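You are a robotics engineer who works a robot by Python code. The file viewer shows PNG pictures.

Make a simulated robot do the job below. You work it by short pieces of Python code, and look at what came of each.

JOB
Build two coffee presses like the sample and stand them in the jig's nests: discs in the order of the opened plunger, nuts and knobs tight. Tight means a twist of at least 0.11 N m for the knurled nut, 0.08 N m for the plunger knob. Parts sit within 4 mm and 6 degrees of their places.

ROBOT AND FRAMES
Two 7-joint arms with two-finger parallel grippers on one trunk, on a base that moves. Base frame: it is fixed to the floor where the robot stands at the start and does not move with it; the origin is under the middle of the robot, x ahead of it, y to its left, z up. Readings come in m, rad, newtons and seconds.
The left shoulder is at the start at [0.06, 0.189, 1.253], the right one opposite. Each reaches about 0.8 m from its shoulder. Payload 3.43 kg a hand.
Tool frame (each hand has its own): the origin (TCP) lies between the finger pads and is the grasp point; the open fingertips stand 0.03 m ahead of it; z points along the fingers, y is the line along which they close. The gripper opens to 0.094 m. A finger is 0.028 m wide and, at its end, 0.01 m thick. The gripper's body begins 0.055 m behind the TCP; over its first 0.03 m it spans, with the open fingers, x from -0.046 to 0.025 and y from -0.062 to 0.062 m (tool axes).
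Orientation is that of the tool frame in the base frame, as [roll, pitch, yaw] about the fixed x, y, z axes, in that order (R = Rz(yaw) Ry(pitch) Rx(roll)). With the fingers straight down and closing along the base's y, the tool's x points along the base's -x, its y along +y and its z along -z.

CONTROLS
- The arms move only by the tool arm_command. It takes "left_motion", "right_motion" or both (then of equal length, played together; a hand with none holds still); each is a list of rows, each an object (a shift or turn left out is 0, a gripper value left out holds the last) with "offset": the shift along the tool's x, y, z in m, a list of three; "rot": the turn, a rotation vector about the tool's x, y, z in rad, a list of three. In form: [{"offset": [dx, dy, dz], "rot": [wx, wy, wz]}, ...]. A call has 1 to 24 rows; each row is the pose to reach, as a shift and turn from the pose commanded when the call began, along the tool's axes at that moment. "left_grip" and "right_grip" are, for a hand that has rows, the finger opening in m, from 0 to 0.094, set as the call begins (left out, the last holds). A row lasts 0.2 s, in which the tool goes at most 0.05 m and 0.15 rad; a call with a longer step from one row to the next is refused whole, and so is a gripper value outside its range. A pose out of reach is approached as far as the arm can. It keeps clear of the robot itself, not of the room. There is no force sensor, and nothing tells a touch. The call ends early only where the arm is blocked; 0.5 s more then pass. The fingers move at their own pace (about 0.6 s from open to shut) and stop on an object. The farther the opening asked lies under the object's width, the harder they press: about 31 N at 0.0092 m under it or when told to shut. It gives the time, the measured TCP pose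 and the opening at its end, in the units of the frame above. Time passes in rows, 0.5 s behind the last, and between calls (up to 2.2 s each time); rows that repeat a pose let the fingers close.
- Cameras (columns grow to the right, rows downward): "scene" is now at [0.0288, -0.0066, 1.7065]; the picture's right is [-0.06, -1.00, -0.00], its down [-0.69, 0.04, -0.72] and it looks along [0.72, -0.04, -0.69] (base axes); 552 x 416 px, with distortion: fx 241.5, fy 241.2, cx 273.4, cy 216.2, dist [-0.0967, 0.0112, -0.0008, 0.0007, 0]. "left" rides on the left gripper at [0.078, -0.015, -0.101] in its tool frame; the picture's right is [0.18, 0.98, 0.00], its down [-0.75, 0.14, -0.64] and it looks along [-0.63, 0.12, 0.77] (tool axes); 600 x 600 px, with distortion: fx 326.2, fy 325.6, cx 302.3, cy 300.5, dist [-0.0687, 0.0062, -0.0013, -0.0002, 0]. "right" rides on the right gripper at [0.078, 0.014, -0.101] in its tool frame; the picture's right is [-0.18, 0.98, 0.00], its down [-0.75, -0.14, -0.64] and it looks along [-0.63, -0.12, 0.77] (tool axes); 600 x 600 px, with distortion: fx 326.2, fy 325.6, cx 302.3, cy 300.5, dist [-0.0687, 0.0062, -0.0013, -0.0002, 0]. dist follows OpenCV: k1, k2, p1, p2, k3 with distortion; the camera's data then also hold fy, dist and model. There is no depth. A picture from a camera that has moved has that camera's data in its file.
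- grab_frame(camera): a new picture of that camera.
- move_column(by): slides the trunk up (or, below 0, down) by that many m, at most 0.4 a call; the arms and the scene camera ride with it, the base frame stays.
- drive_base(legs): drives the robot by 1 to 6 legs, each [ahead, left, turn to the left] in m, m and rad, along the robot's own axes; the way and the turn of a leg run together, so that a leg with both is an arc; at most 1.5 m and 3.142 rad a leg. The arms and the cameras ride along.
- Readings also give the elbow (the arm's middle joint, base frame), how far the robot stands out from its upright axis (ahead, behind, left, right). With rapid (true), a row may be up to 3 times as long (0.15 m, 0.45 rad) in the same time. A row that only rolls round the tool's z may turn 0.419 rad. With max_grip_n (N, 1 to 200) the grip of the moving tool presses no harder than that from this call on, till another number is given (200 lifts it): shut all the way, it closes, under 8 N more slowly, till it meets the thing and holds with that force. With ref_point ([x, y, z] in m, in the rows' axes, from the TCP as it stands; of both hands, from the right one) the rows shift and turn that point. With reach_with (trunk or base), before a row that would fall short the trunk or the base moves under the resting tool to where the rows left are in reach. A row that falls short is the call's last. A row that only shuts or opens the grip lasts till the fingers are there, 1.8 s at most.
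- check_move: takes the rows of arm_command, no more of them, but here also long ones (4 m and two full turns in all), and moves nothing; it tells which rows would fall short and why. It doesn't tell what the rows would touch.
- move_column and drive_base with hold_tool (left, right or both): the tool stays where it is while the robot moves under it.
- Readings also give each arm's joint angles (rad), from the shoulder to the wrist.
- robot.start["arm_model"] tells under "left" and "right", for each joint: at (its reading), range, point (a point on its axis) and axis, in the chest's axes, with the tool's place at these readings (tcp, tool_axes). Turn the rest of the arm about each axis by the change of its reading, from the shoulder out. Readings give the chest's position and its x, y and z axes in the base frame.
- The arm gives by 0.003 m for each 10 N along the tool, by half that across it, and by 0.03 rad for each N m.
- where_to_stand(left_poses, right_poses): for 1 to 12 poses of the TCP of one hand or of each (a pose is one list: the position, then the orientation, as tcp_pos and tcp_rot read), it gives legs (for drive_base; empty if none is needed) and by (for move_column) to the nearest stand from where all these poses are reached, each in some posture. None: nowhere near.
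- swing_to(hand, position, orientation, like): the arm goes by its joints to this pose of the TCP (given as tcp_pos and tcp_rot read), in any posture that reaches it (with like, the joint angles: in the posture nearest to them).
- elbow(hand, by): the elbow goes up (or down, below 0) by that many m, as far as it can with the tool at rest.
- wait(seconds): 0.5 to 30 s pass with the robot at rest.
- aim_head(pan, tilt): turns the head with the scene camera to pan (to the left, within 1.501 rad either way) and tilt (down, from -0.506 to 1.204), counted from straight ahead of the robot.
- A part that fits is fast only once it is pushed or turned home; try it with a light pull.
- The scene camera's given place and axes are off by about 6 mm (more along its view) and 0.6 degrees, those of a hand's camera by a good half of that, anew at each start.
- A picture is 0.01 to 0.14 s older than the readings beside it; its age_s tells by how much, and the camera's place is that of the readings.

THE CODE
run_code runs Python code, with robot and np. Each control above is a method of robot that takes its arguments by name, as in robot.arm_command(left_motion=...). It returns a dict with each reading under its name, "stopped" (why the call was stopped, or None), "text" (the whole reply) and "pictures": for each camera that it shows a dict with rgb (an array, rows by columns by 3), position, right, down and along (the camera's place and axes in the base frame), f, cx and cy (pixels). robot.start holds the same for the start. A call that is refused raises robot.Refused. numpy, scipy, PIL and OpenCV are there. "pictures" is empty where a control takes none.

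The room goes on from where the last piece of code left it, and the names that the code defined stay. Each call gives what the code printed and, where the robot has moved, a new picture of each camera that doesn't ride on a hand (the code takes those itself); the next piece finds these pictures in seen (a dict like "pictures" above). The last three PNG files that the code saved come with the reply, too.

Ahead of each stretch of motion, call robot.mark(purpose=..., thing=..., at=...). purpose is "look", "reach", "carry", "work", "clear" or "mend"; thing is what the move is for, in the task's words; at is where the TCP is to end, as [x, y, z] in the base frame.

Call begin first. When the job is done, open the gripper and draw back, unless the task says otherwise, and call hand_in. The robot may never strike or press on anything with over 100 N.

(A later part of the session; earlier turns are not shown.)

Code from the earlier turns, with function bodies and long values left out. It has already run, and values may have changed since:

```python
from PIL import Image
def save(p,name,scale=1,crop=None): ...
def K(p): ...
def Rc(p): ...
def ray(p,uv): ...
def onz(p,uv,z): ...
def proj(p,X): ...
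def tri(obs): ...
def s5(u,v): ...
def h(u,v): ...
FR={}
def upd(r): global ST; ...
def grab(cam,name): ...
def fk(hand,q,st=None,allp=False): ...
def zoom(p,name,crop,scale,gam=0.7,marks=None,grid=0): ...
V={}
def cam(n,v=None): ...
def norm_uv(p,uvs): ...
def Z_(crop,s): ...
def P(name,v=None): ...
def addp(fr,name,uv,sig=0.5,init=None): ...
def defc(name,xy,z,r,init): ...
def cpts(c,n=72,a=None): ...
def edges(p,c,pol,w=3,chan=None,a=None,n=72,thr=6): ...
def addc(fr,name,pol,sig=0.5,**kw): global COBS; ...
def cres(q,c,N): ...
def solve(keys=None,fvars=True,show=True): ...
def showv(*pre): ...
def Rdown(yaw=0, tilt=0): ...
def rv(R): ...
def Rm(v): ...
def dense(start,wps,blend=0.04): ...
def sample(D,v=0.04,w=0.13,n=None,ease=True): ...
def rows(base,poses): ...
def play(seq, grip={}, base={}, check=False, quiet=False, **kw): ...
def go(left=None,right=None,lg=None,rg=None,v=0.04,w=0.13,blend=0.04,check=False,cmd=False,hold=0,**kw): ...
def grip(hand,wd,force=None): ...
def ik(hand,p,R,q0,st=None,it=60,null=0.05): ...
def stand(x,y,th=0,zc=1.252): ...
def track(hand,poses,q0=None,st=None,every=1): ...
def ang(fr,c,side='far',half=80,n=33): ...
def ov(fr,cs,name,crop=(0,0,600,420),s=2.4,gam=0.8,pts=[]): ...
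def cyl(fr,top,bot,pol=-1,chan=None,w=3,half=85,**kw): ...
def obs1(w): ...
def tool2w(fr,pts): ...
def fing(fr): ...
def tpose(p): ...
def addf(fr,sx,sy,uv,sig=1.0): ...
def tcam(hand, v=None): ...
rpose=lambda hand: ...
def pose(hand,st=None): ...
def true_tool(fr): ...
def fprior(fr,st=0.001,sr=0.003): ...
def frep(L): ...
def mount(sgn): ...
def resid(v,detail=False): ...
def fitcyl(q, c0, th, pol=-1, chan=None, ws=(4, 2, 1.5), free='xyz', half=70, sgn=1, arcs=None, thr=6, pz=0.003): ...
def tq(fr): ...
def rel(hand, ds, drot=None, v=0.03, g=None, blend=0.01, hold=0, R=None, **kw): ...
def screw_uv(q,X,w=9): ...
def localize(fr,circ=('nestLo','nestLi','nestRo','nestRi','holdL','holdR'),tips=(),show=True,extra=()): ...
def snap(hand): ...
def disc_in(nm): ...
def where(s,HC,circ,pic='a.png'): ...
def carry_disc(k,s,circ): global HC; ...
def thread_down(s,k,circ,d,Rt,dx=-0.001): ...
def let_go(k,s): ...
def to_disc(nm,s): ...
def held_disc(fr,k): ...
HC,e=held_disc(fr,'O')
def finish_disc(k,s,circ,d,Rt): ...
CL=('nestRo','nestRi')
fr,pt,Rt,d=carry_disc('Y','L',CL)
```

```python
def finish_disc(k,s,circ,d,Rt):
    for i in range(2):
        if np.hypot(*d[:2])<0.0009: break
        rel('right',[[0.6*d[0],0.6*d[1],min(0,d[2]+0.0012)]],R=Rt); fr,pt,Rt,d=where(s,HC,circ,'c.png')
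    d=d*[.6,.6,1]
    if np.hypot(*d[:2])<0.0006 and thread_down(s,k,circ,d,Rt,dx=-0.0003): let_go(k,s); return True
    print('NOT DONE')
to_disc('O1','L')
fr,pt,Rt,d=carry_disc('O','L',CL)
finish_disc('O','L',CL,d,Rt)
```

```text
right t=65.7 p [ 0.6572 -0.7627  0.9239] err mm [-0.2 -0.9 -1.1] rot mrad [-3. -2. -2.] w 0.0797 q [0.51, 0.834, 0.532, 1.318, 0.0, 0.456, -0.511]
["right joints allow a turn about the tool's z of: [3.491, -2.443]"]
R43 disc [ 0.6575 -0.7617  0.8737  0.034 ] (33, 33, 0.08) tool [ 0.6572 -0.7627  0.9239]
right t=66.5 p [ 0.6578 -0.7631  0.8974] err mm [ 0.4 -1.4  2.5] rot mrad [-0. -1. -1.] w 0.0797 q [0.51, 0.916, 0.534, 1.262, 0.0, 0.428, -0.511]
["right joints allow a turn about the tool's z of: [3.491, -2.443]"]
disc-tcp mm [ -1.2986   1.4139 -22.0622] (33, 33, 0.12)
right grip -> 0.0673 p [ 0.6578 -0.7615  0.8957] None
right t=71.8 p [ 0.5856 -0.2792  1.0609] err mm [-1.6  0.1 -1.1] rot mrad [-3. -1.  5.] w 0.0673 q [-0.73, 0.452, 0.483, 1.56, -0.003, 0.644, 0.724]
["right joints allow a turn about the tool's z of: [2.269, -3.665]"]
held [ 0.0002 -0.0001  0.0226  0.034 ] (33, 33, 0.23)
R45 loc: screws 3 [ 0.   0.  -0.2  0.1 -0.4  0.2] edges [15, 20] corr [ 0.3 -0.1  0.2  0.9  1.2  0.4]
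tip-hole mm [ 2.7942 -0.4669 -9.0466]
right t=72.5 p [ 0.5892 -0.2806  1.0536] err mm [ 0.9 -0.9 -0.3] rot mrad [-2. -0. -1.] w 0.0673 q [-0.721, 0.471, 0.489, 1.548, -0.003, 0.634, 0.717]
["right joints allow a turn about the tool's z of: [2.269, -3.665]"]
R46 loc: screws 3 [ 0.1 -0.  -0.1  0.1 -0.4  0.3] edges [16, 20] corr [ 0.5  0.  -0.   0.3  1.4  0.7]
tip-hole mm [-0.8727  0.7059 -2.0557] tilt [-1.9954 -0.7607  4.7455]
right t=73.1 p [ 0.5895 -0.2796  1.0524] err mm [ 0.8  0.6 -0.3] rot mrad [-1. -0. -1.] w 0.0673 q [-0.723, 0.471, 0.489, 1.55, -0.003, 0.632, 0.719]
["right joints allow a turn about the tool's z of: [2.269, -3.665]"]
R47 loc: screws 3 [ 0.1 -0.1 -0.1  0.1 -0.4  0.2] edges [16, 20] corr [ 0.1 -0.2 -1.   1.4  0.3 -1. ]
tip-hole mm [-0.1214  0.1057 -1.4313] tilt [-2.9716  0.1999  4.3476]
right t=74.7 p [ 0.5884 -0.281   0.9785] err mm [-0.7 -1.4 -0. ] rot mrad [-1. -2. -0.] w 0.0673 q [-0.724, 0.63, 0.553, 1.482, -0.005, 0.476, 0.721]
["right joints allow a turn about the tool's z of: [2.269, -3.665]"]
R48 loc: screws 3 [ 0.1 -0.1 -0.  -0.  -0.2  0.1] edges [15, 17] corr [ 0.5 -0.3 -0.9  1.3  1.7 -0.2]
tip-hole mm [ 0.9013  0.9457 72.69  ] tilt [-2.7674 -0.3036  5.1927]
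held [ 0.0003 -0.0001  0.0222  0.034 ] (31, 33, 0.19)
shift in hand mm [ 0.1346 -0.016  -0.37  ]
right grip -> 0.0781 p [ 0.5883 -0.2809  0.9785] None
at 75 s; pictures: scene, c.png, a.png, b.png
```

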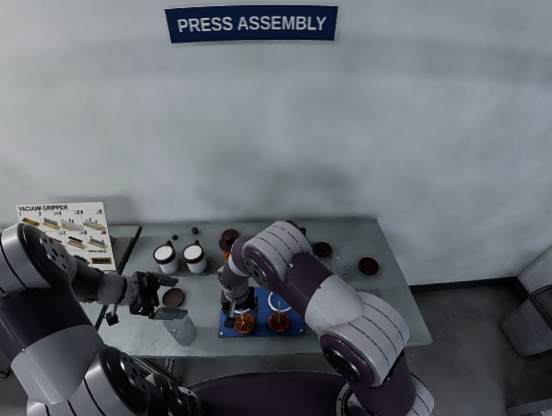

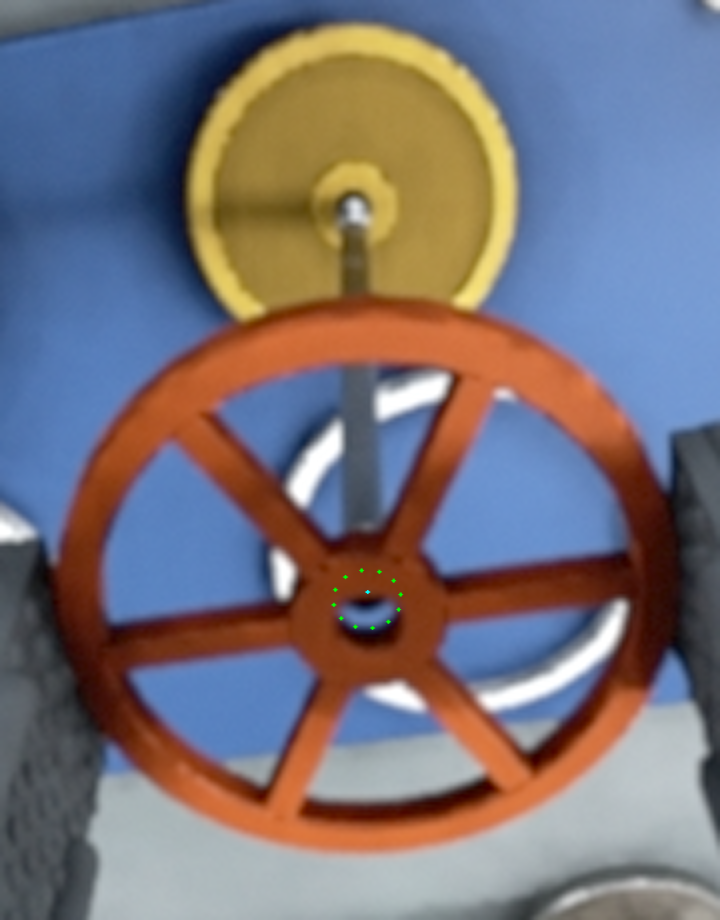

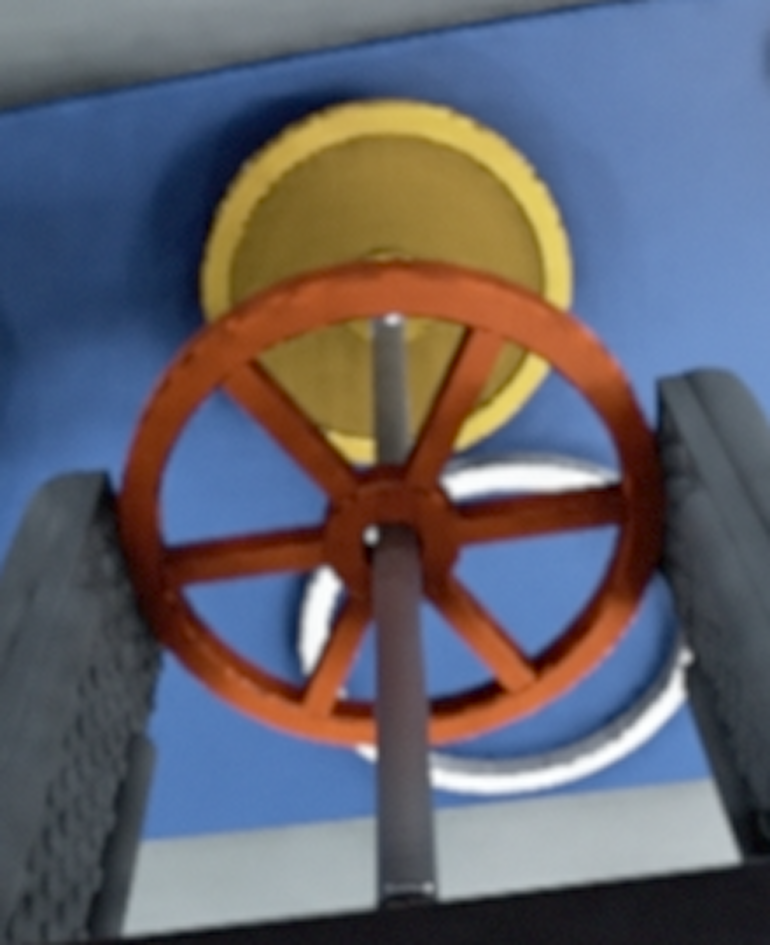

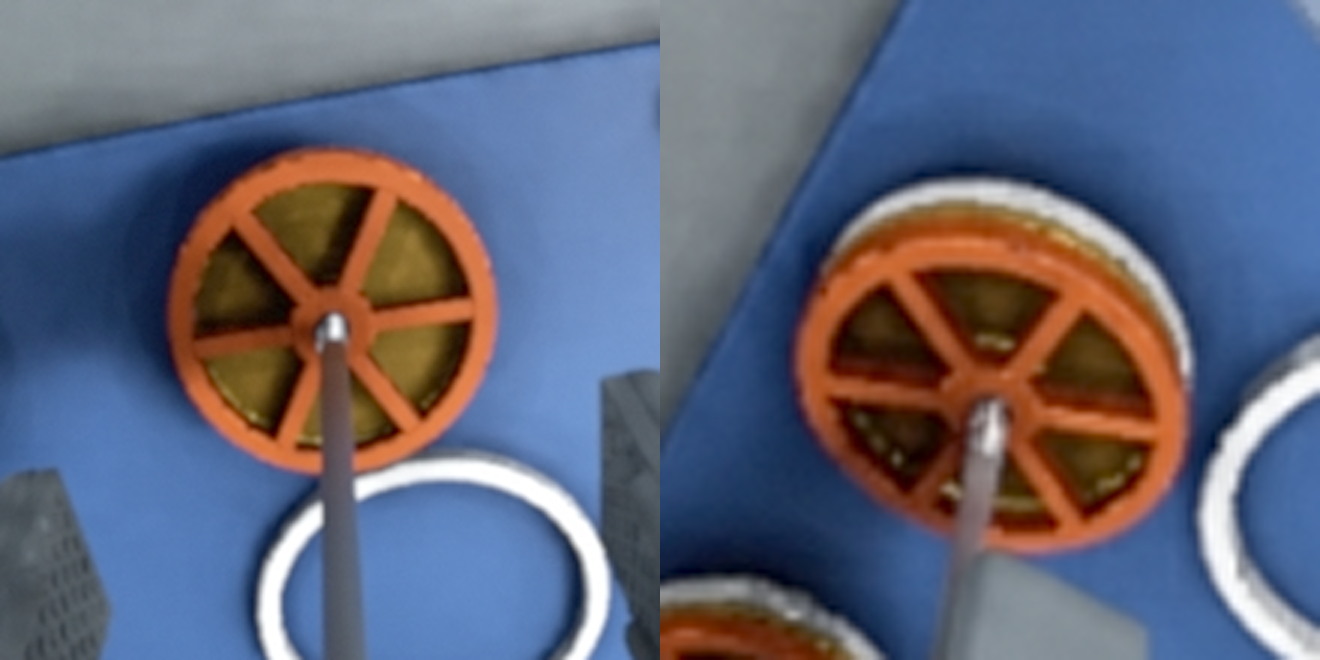

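```python
fl=snap('left'); fs='S3'; grab('scene',fs)
zoom(FR[fl],'a.png',(0,0,600,420),2.2)
# rough triangulations
z1=Z_((0,160),5); z2=Z_((230,170),7); zs=Z_((120,140),3.5)
print('nut top',tri([(cam('L1'),z1(620,265)),(cam('L2'),z2(737,146))]))
print('knob top',tri([(cam('L1'),z1(60,150)),(cam('L2'),z2(409,338))]))
print('lid hub top',tri([(cam('S1'),zs(707,378)),(cam('L2'),z2(633,524))]))
print('sample knob top',tri([(cam('L1'),z1(175,1090)),(cam('L2'),z2(904,968))]))
for s,fr_ in(('L',fl),('R',fl)):
    c,e,info=fitcyl(cam(fr_),[V['hold'+s+'.x'],V['hold'+s+'.y'],0.877,0.034],-0.005,chan=[1,-1.2,0],ws=(5,2),half=80); print('stack',s,c,info)
def cylpts(x,y,L,n=24): return np.vstack([cpts([x,y,z,r],n) for z,r in L])
CY={}
CY['nutR']=(0.776,-0.416,[(0.85,.013),(0.864,.013)])
def ovc(fr,names,name,crop,s,gam=0.6):
    return zoom(FR[fr],name,crop,s,gam,marks=[proj(cam(fr),cylpts(*CY[n])) for n in names],grid=20)
zoom(FR['L1'],'b.png',(0,160,150,300),7,0.55,grid=20)
zoom(FR[fs],'c.png',(140,190,400,350),5,0.7,grid=20)
```

```text
nut top (array([ 0.7916, -0.4199,  0.8588]), [array([0., 0.]), array([-0., -0.])])
knob top (array([ 0.7745, -0.5476,  0.8741]), [array([0.2, 0.3]), array([-0.2, -0.1])])
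lid hub top (array([ 0.9065, -0.6179,  0.8732]), [array([0., 0.]), array([0., 0.])])
sample knob top (array([ 0.9029, -0.4585,  1.0418]), [array([0. , 0.1]), array([-0., -0.])])
stack L [ 0.5865 -0.2803  0.8796  0.034 ] (32, 33, 0.15)
stack R [ 0.584  -0.3977  0.8811  0.034 ] (32, 33, 0.25)
at 75 s; pictures: a.png, b.png, c.png
```

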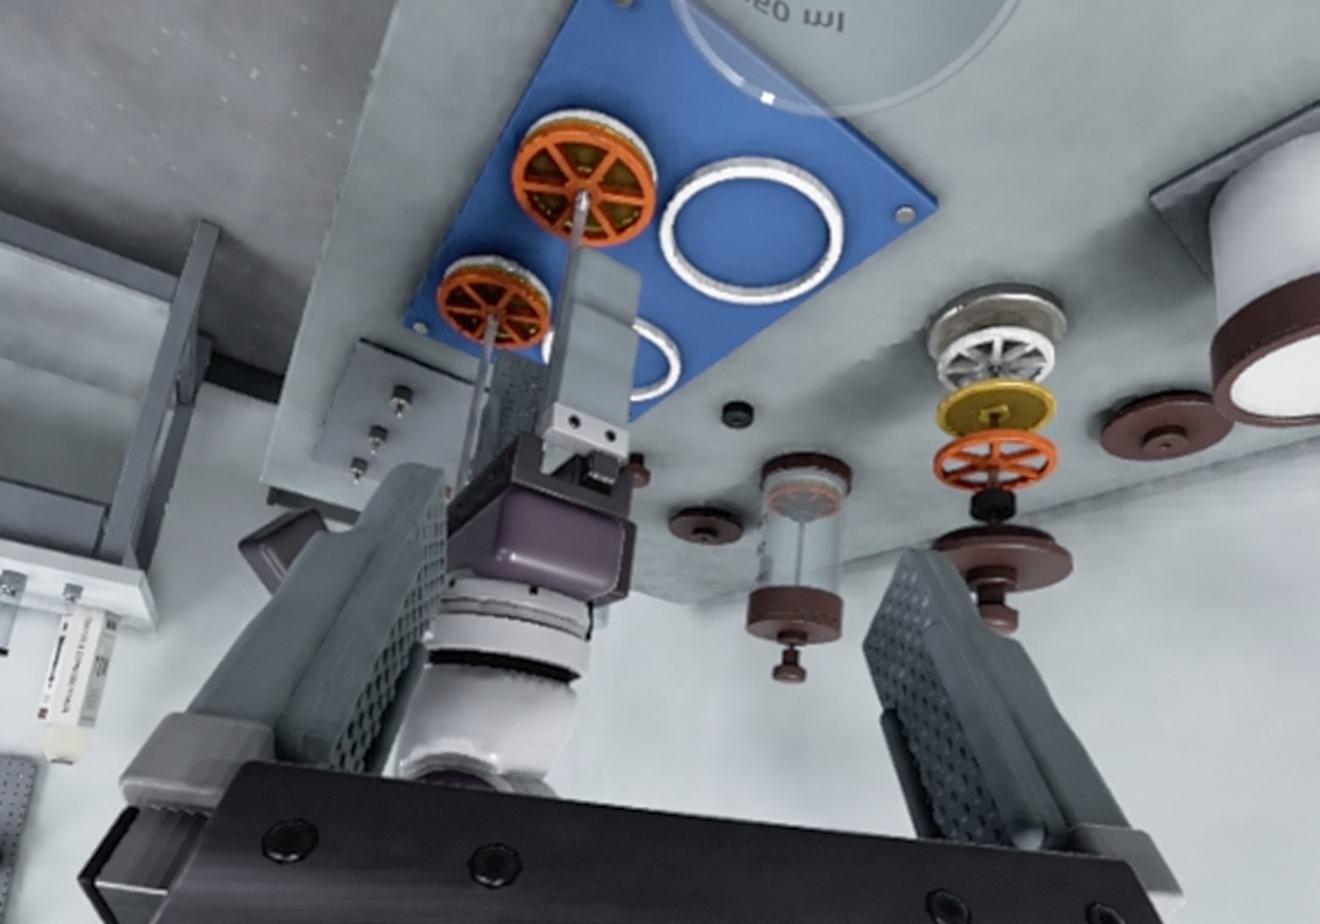

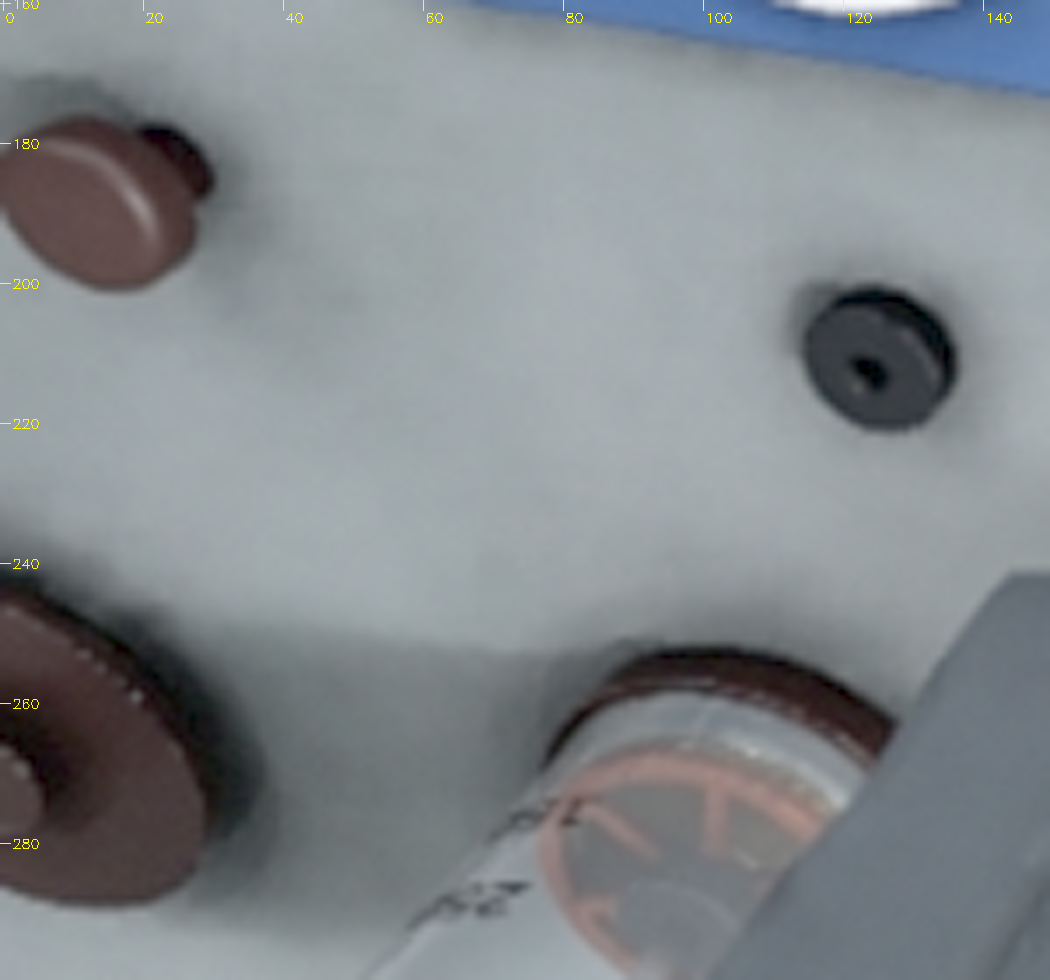

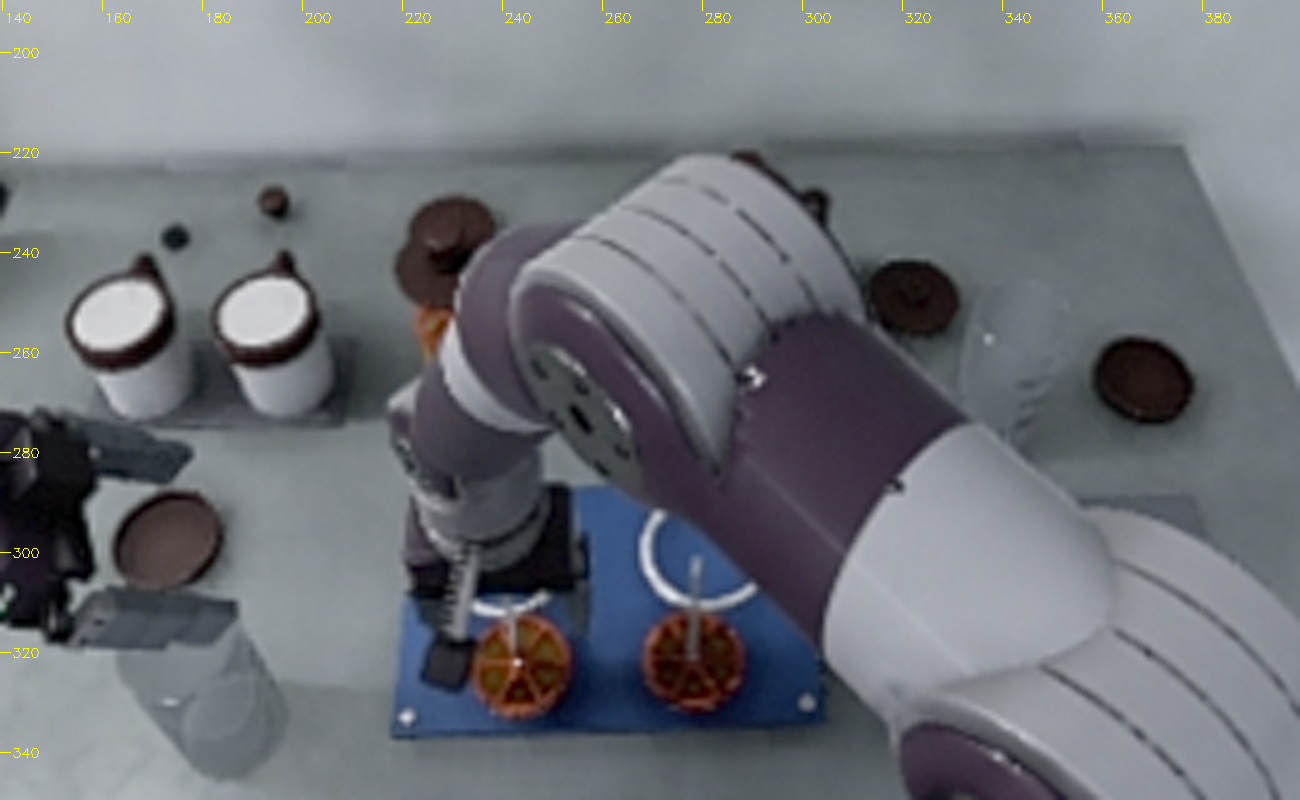

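```python
defc('nutR','nutR','nut.z','nut.r',[0.7916,-0.4199,0.86,0.0125]); defc('nutRb','nutR','table.z','nut.r',[0,0,0.849,0])
defc('baseL','baseL','base.z','base.r',[0.70,-0.003,0.862,0.039]); defc('baseLb','baseL','table.z','base.r',[0,0,0,0])
defc('baseR','baseR','base.z','base.r',[0.80,-0.79,0.862,0.039]); defc('baseRb','baseR','table.z','base.r',[0,0,0,0])
print(onz(cam('L1'),(462,200),0.862),onz(cam('R1'),(334,322),0.862),onz(cam('S3'),(368.3,265.5),0.862),onz(cam('S3'),(173,297.5),0.862))
V['baseL.x'],V['baseL.y']=onz(cam('L1'),(462,200),0.862)[:2]; V['baseR.x'],V['baseR.y']=onz(cam('R1'),(334,322),0.862)[:2]
for w in(4,2,1.5):
    for fr_ in['L1','L2']: cyl(fr_,'nutR','nutRb',pol=1,w=min(w,2.5))
    cyl('L1','baseL','baseLb',pol=1,w=w); cyl('R1','baseR','baseRb',pol=1,w=w)
    for nm in['baseL','baseR']: cyl('S3',nm,nm+'b',pol=1,w=2)
    ks=[k for k in V if k.startswith(('nut','base','table'))]
    solve(keys=ks,fvars=False,show=False)
showv('nut','base','table')
a=ov('L1',['nutR','nutRb'],None,(100,190,150,240),10); b=ov('L2',['nutR','nutRb'],None,(310,165,360,215),10); c_=ov('L1',['baseL','baseLb'],None,(410,150,510,250),5)
Image.fromarray(np.hstack([a,b,c_])).save('a.png')
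def nutpose(c,yaw,tilt=43,off=(0.0135,0,0.0295)):
    # c: where the pad's low corner is to be
    R=Rdown(yaw,tilt); return np.array(c)-R@np.array(off),R
for q0 in([0,0.6,0.6,1.8,-1.5,-1,1.5],[0,0.6,0.6,1.8,1.5,-1,-1.5]):
    q,e1,e2=ik('right',*nutpose([0.5865,-0.3995,0.882],90),q0); print(q,e1,e2)
q=track('right',[nutpose([0.5865,-0.3995,0.882],y) for y in range(90,190,10)],q)
q=track('right',[nutpose([0.5865,-0.3995,0.882],y) for y in range(150,-50,-10)],q)
```

```text
[ 0.6974 -0.0039  0.862 ] [ 0.8062 -0.8017  0.862 ] [ 0.8076 -0.8012  0.862 ] [ 0.7023 -0.0046  0.862 ]
nutR.x=0.7910(0.3)  nutR.y=-0.4192(0.3)  nut.z=0.8597(0.5)  nut.r=0.0124(0.2)  table.z=0.8498(0.5)  baseL.x=0.7010(0.3)  baseL.y=-0.0037(0.4)  base.z=0.8610(0.9)  base.r=0.0417(0.3)  baseR.x=0.8093(0.7)  baseR.y=-0.8025(0.3)  
[ 0.0027  0.7614  0.8147  1.5481 -1.5945 -0.7527  0.0258] 5.578801654593729e-16 6.366287447399452e-16
[ 0.0027  0.8938  0.5738  1.72   -1.527  -0.7533 -0.0666] 3.510833468576701e-16 4.594179927593128e-16
0 [ 0.586 -0.41   0.913] [ 0.    0.9   0.56  1.73 -1.52 -0.75 -0.07] 0.0000 0.000
1 [ 0.588 -0.41   0.913] [-0.    0.97  0.45  1.7  -1.77 -0.76  0.03] 0.0000 0.000
2 [ 0.59  -0.409  0.913] [-0.02  1.04  0.34  1.67 -1.99 -0.79  0.12] 0.0000 0.000
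3 [ 0.592 -0.408  0.913] [-0.05  1.11  0.24  1.62 -2.18 -0.84  0.2 ] 0.0000 0.000
4 [ 0.593 -0.407  0.913] [-0.09  1.17  0.17  1.57 -2.35 -0.9   0.24] 0.0000 0.000
5 [ 0.594 -0.406  0.913] [-0.12  1.22  0.12  1.5  -2.49 -0.98  0.27] 0.0000 0.000
6 [ 0.595 -0.405  0.913] [-0.17  1.26  0.1   1.42 -2.62 -1.06  0.27] 0.0000 0.000
7 [ 0.596 -0.403  0.913] [-0.22  1.29  0.09  1.34 -2.73 -1.13  0.25] 0.0000 0.000
8 [ 0.597 -0.401  0.913] [-0.27  1.31  0.09  1.26 -2.82 -1.2   0.21] 0.0000 0.000
9 [ 0.597 -0.4    0.913] [-0.3   1.53 -0.37  1.54 -2.86 -1.17  0.11] 0.0137 0.053
0 [ 0.595 -0.405  0.913] [-0.17  1.32 -0.03  1.49 -2.61 -1.05  0.26] 0.0000 0.000
1 [ 0.594 -0.406  0.913] [-0.12  1.25  0.05  1.54 -2.49 -0.97  0.26] 0.0000 0.000
2 [ 0.593 -0.407  0.913] [-0.09  1.2   0.1   1.61 -2.35 -0.9   0.24] 0.0000 0.000
3 [ 0.592 -0.408  0.913] [-0.05  1.16  0.14  1.69 -2.17 -0.83  0.18] 0.0000 0.000
4 [ 0.59  -0.409  0.913] [-0.02  1.12  0.19  1.76 -1.97 -0.78  0.09] 0.0000 0.000
5 [ 0.588 -0.41   0.913] [-0.    1.08  0.25  1.83 -1.73 -0.75 -0.02] 0.0000 0.000
6 [ 0.586 -0.41   0.913] [ 0.    1.03  0.33  1.88 -1.48 -0.76 -0.14] 0.0000 0.000
7 [ 0.585 -0.41   0.913] [-0.    0.97  0.43  1.91 -1.22 -0.8  -0.24] 0.0000 0.000
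8 [ 0.583 -0.409  0.913] [-0.03  0.92  0.53  1.94 -0.98 -0.87 -0.3 ] 0.0000 0.000
9 [ 0.581 -0.408  0.913] [-0.08  0.88  0.62  1.95 -0.76 -0.96 -0.31] 0.0000 0.000
10 [ 0.58  -0.407  0.913] [-0.16  0.84  0.71  1.96 -0.54 -1.05 -0.27] 0.0000 0.000
11 [ 0.579 -0.406  0.913] [-0.27  0.81  0.78  1.95 -0.33 -1.12 -0.18] 0.0000 0.000
12 [ 0.578 -0.405  0.913] [-0.39  0.78  0.83  1.94 -0.1  -1.16 -0.06] 0.0000 0.000
13 [ 0.577 -0.403  0.913] [-0.53  0.76  0.86  1.92  0.13 -1.15  0.08] 0.0000 0.000
14 [ 0.576 -0.401  0.913] [-0.66  0.75  0.86  1.9   0.36 -1.09  0.19] 0.0000 0.000
15 [ 0.576 -0.4    0.913] [-0.76  0.76  0.83  1.87  0.59 -1.    0.26] 0.0000 0.000
16 [ 0.576 -0.398  0.913] [-0.83  0.77  0.79  1.83  0.82 -0.9   0.27] 0.0000 0.000
17 [ 0.577 -0.396  0.913] [-0.88  0.81  0.72  1.8   1.06 -0.83  0.24] 0.0000 0.000
18 [ 0.578 -0.394  0.913] [-0.9   0.85  0.63  1.76  1.31 -0.77  0.16] 0.0000 0.000
19 [ 0.579 -0.393  0.913] [-0.91  0.92  0.53  1.73  1.56 -0.75  0.06] 0.0000 0.000
at 75 s; pictures: a.png
```

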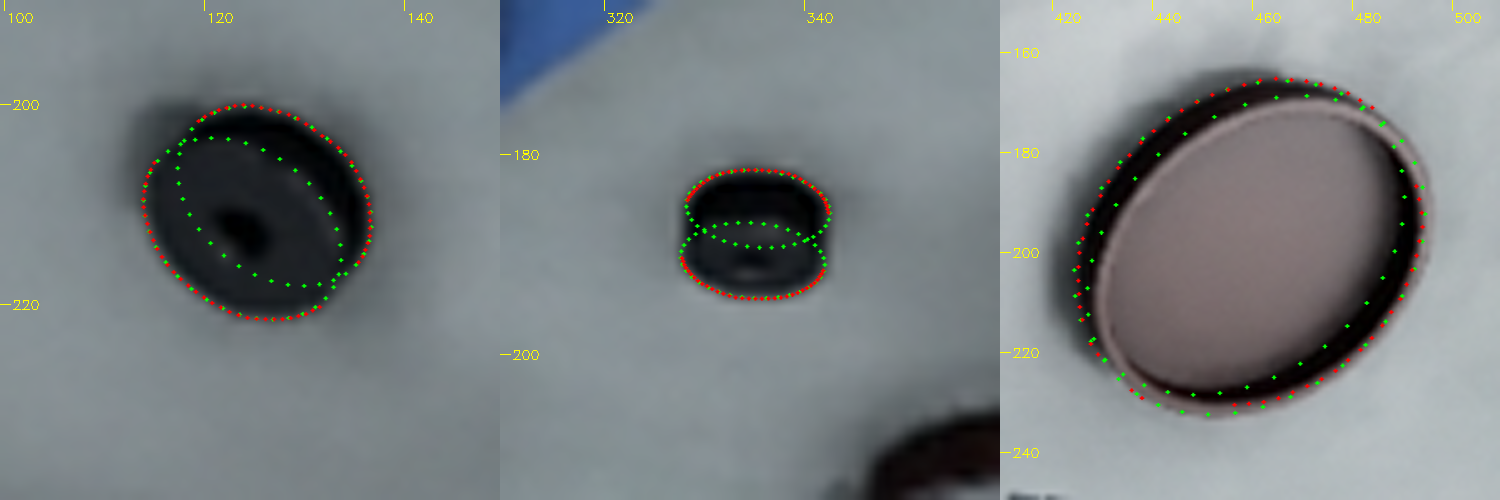

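```python
wp=[([0.64,-0.283,0.996],Rdown()),([0.73,-0.40,0.996],Rdown()),([0.789,-0.419,0.95],Rdown()),([0.789,-0.419,0.915],Rdown())]
r=go(right=wp,blend=[0.02,0.04,0.02],check=True)
r2=go(right=wp+[([0.792,-0.419,0.881],Rdown())],blend=0.01,check=True)
if 'every row' in r['text'] and 'every row' in r2['text']:
    robot.mark(purpose='reach',thing='knurled nut',at=[0.791,-0.419,0.8815])
    go(right=wp,blend=[0.02,0.04,0.02],rg=0.04)
    fr=snap('right'); c,e,info=fitcyl(cam(fr),[0.791,-0.4192,0.86,0.0124],-0.01,pol=1,ws=(7,3,1.5),half=80,pz=0.0007); pt,Rt=true_tool(fr); print(c,info,pt)
    zoom(FR[fr],'a.png',(150,100,480,400),3.5,0.55,marks=[e])
```

```text
check: 9 rows every row is in reach
check: 10 rows every row is in reach
right t=77.4 p [ 0.7885 -0.4174  0.9157] err mm [-0.5  1.6  0.7] rot mrad [ 2.  6. -2.] w 0.0403 q [-0.257, 1.206, 0.279, 0.871, 0.007, 0.789, 0.25]
["right joints allow a turn about the tool's z of: [2.618, -3.142]"]
[ 0.7911 -0.419   0.86    0.0124] (33, 33, 0.11) [ 0.7885 -0.4174  0.9157]
at 77 s; pictures: scene, a.png
```

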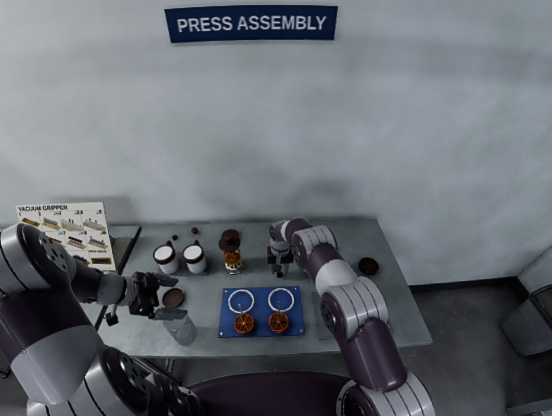

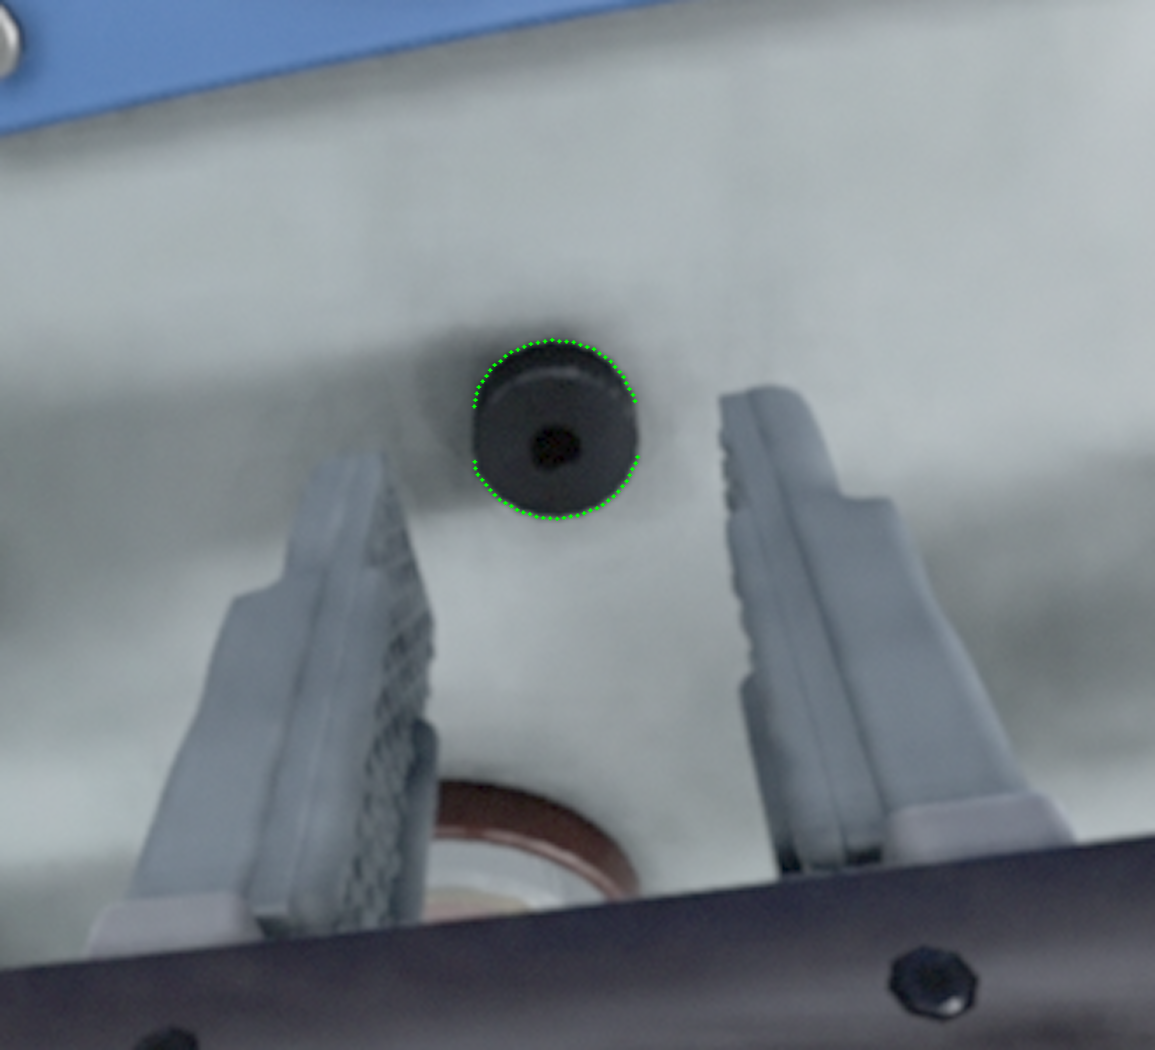

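```python
d=np.array([c[0],c[1],0.882])-pt
rel('right',[[d[0],d[1],d[2]*0.6],d],drot=rv(Rdown()@Rt.T),R=Rt)
fr=snap('right'); c,e,info=fitcyl(cam(fr),c,-0.01,pol=1,ws=(7,3,1.5),half=75,pz=0.002); pt,Rt=true_tool(fr); off=c[:3]-pt; print('nut-tcp',off*1e3,info,pt)
assert abs(off[0])<0.004 and abs(off[1])<0.003 and -0.0255<off[2]<-0.019
grip('right',0.0,force=15)
fr=snap('right'); zoom(FR[fr],'b.png',(230,180,400,330),5,0.55)
T=P('tipR'); p0=pose('right')[0]
robot.mark(purpose='carry',thing='knurled nut',at=[T[0],T[1],0.982])
go(right=[(p0+[-0.003,0,0.06],Rdown()),([0.68,-0.405,1.08],Rdown()),([T[0]+0.001,T[1],1.067],Rdown())],blend=[0.04,0.05])
fr=snap('right')
c,e,info=fitcyl(tq(fr),[-off[0],0,-off[2],0.0124],0.01,pol=1,ws=(5,3,1.5),half=55,pz=0.0007,chan=[0,0,1]); print(c,info)
zoom(FR[fr],'a.png',(230,100,400,330),5,0.55,marks=[e,(proj(tq(fr),cpts([*c[:3],.0038],12)),(255,255,0))])
```

```text
right t=78.3 p [ 0.7926 -0.4201  0.8793] err mm [ 1.6 -1.2 -2.7] rot mrad [ 2. -2. -2.] w 0.0403 q [-0.251, 1.321, 0.257, 0.789, 0.002, 0.77, 0.25]
["right joints allow a turn about the tool's z of: [2.618, -3.142]"]
nut-tcp [ -1.0085   0.9533 -20.3044] (23, 19, 0.11) [ 0.7926 -0.4201  0.8793]
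right grip -> 0.0241 p [ 0.7924 -0.421   0.8807] None
right t=81.7 p [ 0.5865 -0.3971  1.0684] err mm [-0.9  2.5  1.4] rot mrad [-3. -3. -1.] w 0.0239 q [-0.468, 0.253, 0.562, 1.822, -0.005, 0.503, 0.471]
["right joints allow a turn about the tool's z of: [2.443, -3.316]"]
[ 0.0002 -0.0001  0.0214  0.0124] (32, 33, 0.09)
at 82 s; pictures: scene, b.png, a.png
```

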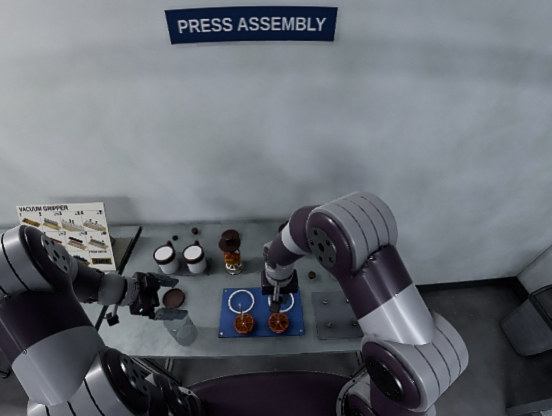

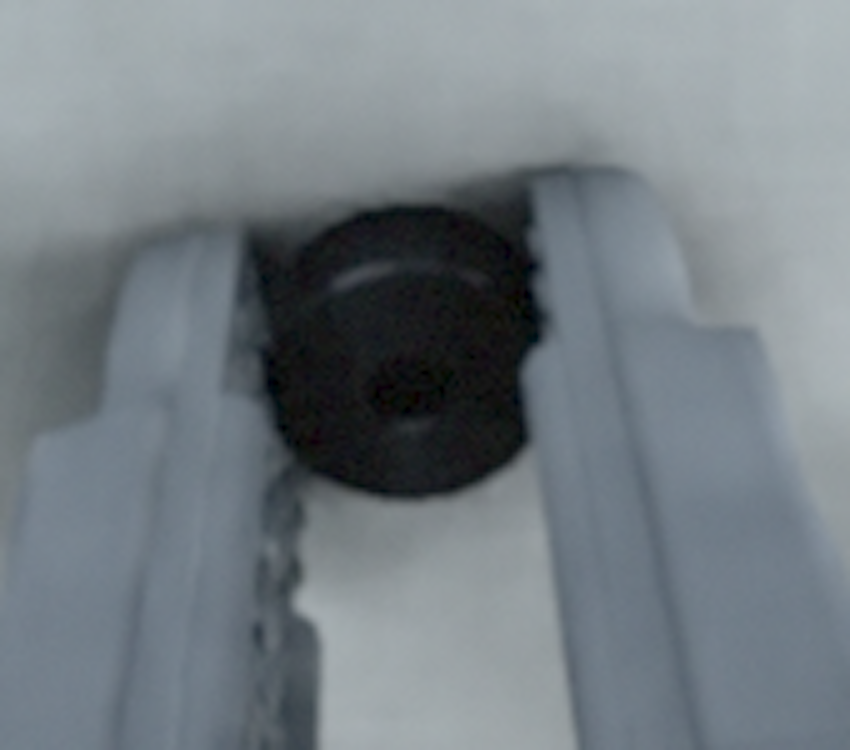

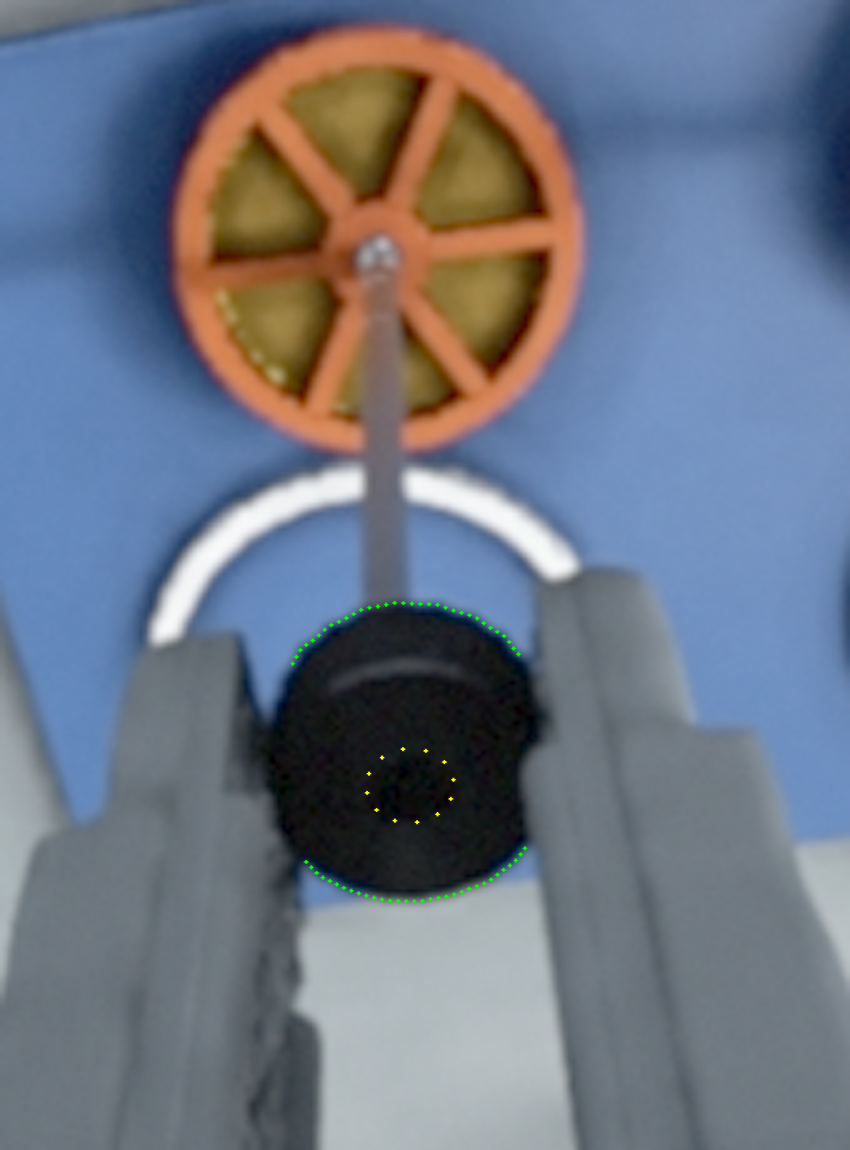

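```python
HC=np.array([0.0005,0,0.031]); CR=('nestLo','nestLi')
pt,Rt=localize(fr,circ=CR); d=P('tipR')-(pt+Rt@HC); print(d*1e3)
rel('right',[[d[0]*.75,d[1]*.75,d[2]+0.002]],R=Rt)
fr,pt,Rt,d=where('R',HC,CR,None)
def rodpts(s,z0=0.885,z1=1.024,n=15): return np.array([[V['tip'+s+'.x'],V['tip'+s+'.y'],z] for z in np.linspace(z0,z1,n)])
zoom(FR[fr],'a.png',(230,100,400,330),5,0.55,marks=[proj(cam(fr),rodpts('R')),(proj(tq(fr),cpts([*HC,.0038],12)),(255,255,0))])
fl=snap('left'); zoom(FR[fl],'b.png',(180,190,260,290),10,0.7,marks=[proj(cam(fl),rodpts('R'))])
```

```text
R55 loc: screws 3 [-0.4 -0.1  0.  -0.2  0.1  0.1] edges [33, 33] corr [-0.2 -1.2  0.   1.5 -0.4 -1. ]
[  1.4037  -2.3451 -12.4733]
right t=82.3 p [ 0.5871 -0.3998  1.0566] err mm [-0.4 -1.  -1.3] rot mrad [ 1. -1. -1.] w 0.0239 q [-0.459, 0.274, 0.574, 1.815, -0.005, 0.475, 0.461]
["right joints allow a turn about the tool's z of: [2.443, -3.316]"]
R56 loc: screws 3 [-0.1 -0.1 -0.1 -0.   0.1  0. ] edges [33, 33] corr [-0.3  0.3 -0.6 -0.2  0.4 -0.9]
tip-hole mm [-0.084   0.6264 -2.2306] tilt [-2.4148 -2.4037 -0.3529]
at 82 s; pictures: scene, a.png, b.png
```

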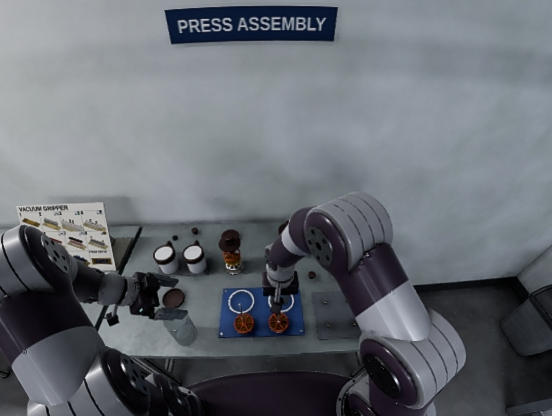

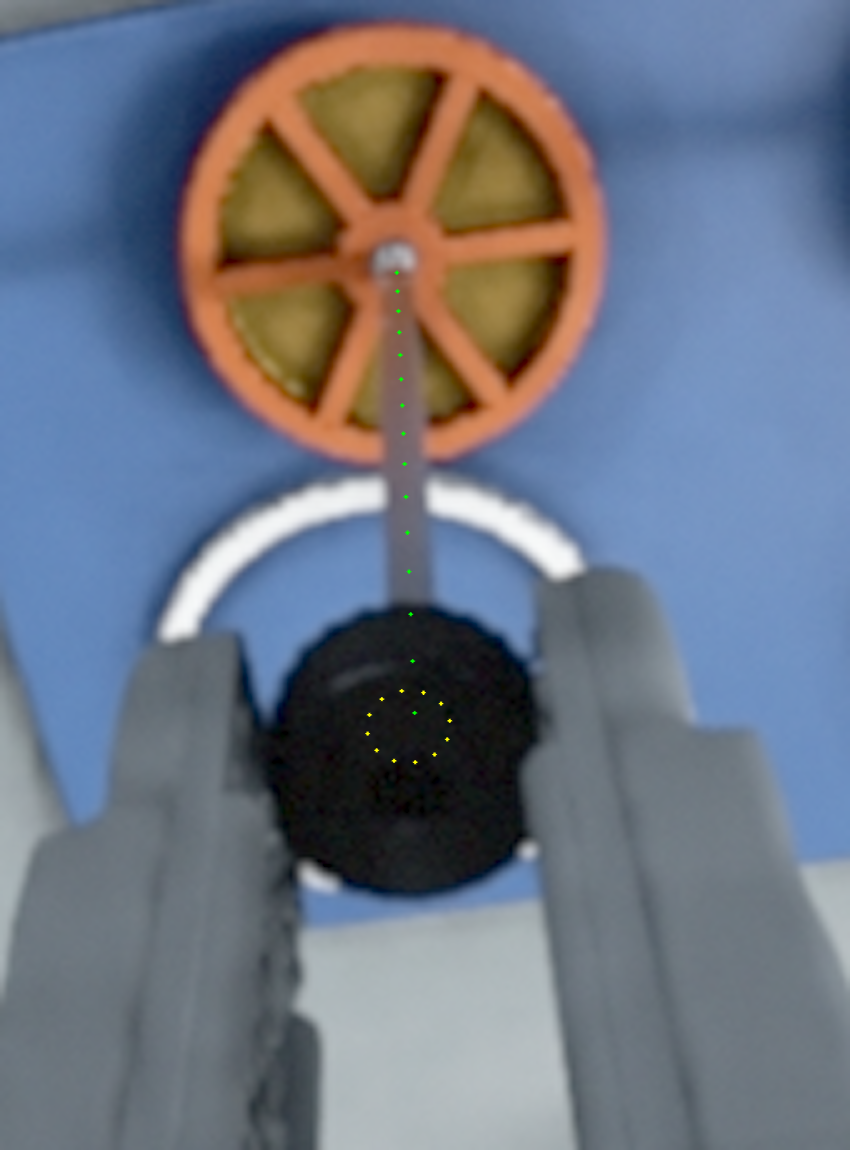

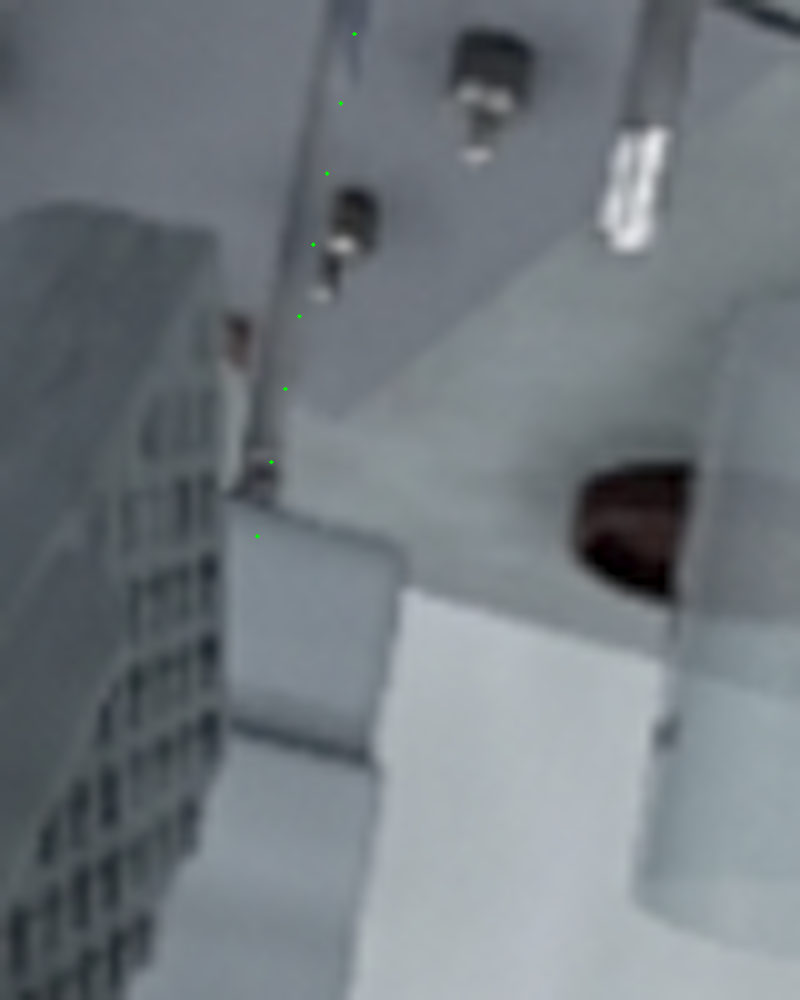

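```python
rel('right',[[0,0.0004,-0.002],[0,0.0004,-0.014]],v=0.008,R=Rt)
fr,pt,Rt,d=where('R',HC,CR,None)
c,e,info=fitcyl(tq(fr),[0.0002,0,0.0214,0.0124],0.01,pol=1,ws=(5,3,1.5),half=55,pz=0.0007,chan=[0,0,1]); print(c,info)
zoom(FR[fr],'a.png',(230,150,400,330),4,0.55)
if abs(c[2]-0.0214)<0.001 and abs(c[0]-0.0002)<0.001 and d[2]>0.009:
    rel('right',[[0.5*d[0],0.5*d[1],-0.066]],v=0.02,R=Rt)
    fr,pt,Rt,d=where('R',HC,CR,None); zoom(FR[fr],'b.png',(230,150,400,380),4,0.55)
```

```text
right t=83.4 p [ 0.5875 -0.3999  1.0418] err mm [ 0.4 -0.4 -0.8] rot mrad [ 1.  0. -1.] w 0.0239 q [-0.461, 0.307, 0.595, 1.801, -0.007, 0.435, 0.464]
["right joints allow a turn about the tool's z of: [2.443, -3.316]"]
R58 loc: screws 3 [-0.2 -0.3 -0.  -0.2  0.1  0. ] edges [33, 33] corr [ 0.  -0.3 -0.8  0.2  1.  -0.9]
tip-hole mm [ 0.0459  0.0715 12.8643] tilt [-0.9741 -1.8497 -0.3595]
[0.0019 0.0001 0.0178 0.0124] (25, 33, 0.3)
at 83 s; pictures: scene, a.png
```

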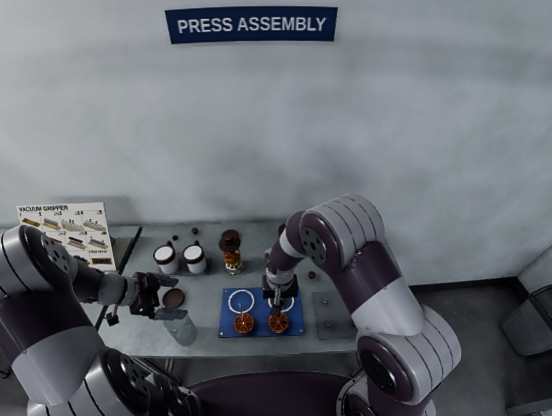

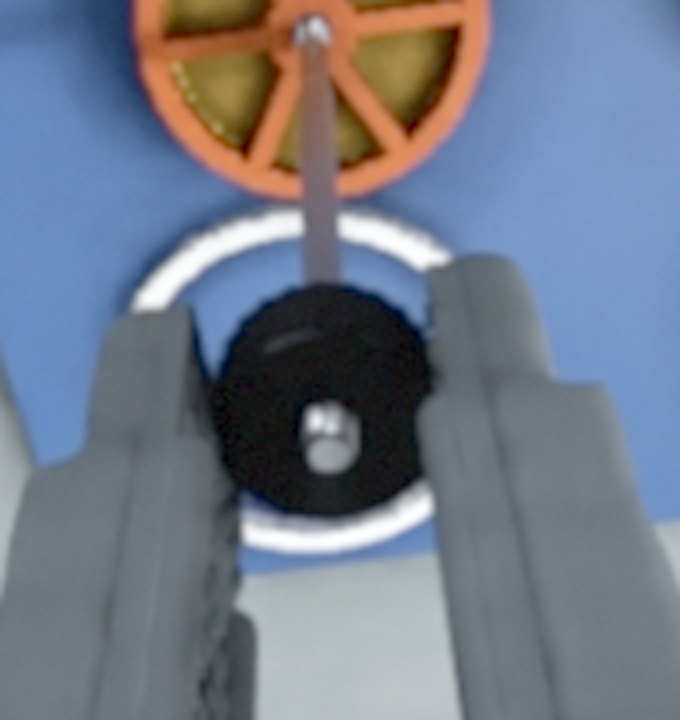

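```python
rel('right',[[0,0,-0.066]],v=0.02,R=Rt)
fr,pt,Rt,d=where('R',HC,CR,None); a=zoom(FR[fr],None,(230,130,400,350),4,0.55)
robot.mark(purpose='clear',thing='knurled nut',at=[float(x) for x in pt])
grip('right',0.042)
fr=snap('right'); b=zoom(FR[fr],None,(230,130,400,350),4,0.55); Image.fromarray(np.hstack([a,b])).save('a.png')
fl=snap('left'); localize(fl,circ=('nestLo','nestLi','nestRo','nestRi'))
c,e,info=fitcyl(cam(fl),[V['holdR.x'],V['holdR.y'],0.877,0.034],-0.005,chan=[1,-1.2,0],ws=(5,2),half=80,pz=0.001); print('stack',c,info)
zoom(FR[fl],'b.png',(190,100,260,180),12,0.7,marks=[proj(cam(fl),cylpts(V['holdR.x'],V['holdR.y'],[(0.880,.0124),(0.890,.0124)],16))])
```

```text
right t=84.6 p [ 0.5868 -0.3984  0.9752] err mm [-0.6  1.4 -0.6] rot mrad [-1.  0. -2.] w 0.0239 q [-0.461, 0.473, 0.667, 1.712, -0.009, 0.286, 0.468]
["right joints allow a turn about the tool's z of: [2.443, -3.491]"]
R59 loc: screws 2 [-0.2 -0.   0.2 -0.1] edges [33, 33] corr [-0.4  1.2 -0.7 -0.7  0.  -0.3]
tip-hole mm [-0.549 -0.549 78.479] tilt [-2.5875 -2.3734 -2.0587]
right grip -> 0.0416 p [ 0.5869 -0.3984  0.9754] None
L61 loc: screws 1 [-0.2  0.2] edges [33, 33, 30, 30] corr [ 0.6 -0.1 -0.3 -0.1  2.8  1.3]
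stack [ 0.5862 -0.3988  0.8796  0.034 ] (31, 32, 0.28)
at 85 s; pictures: scene, a.png, b.png
```

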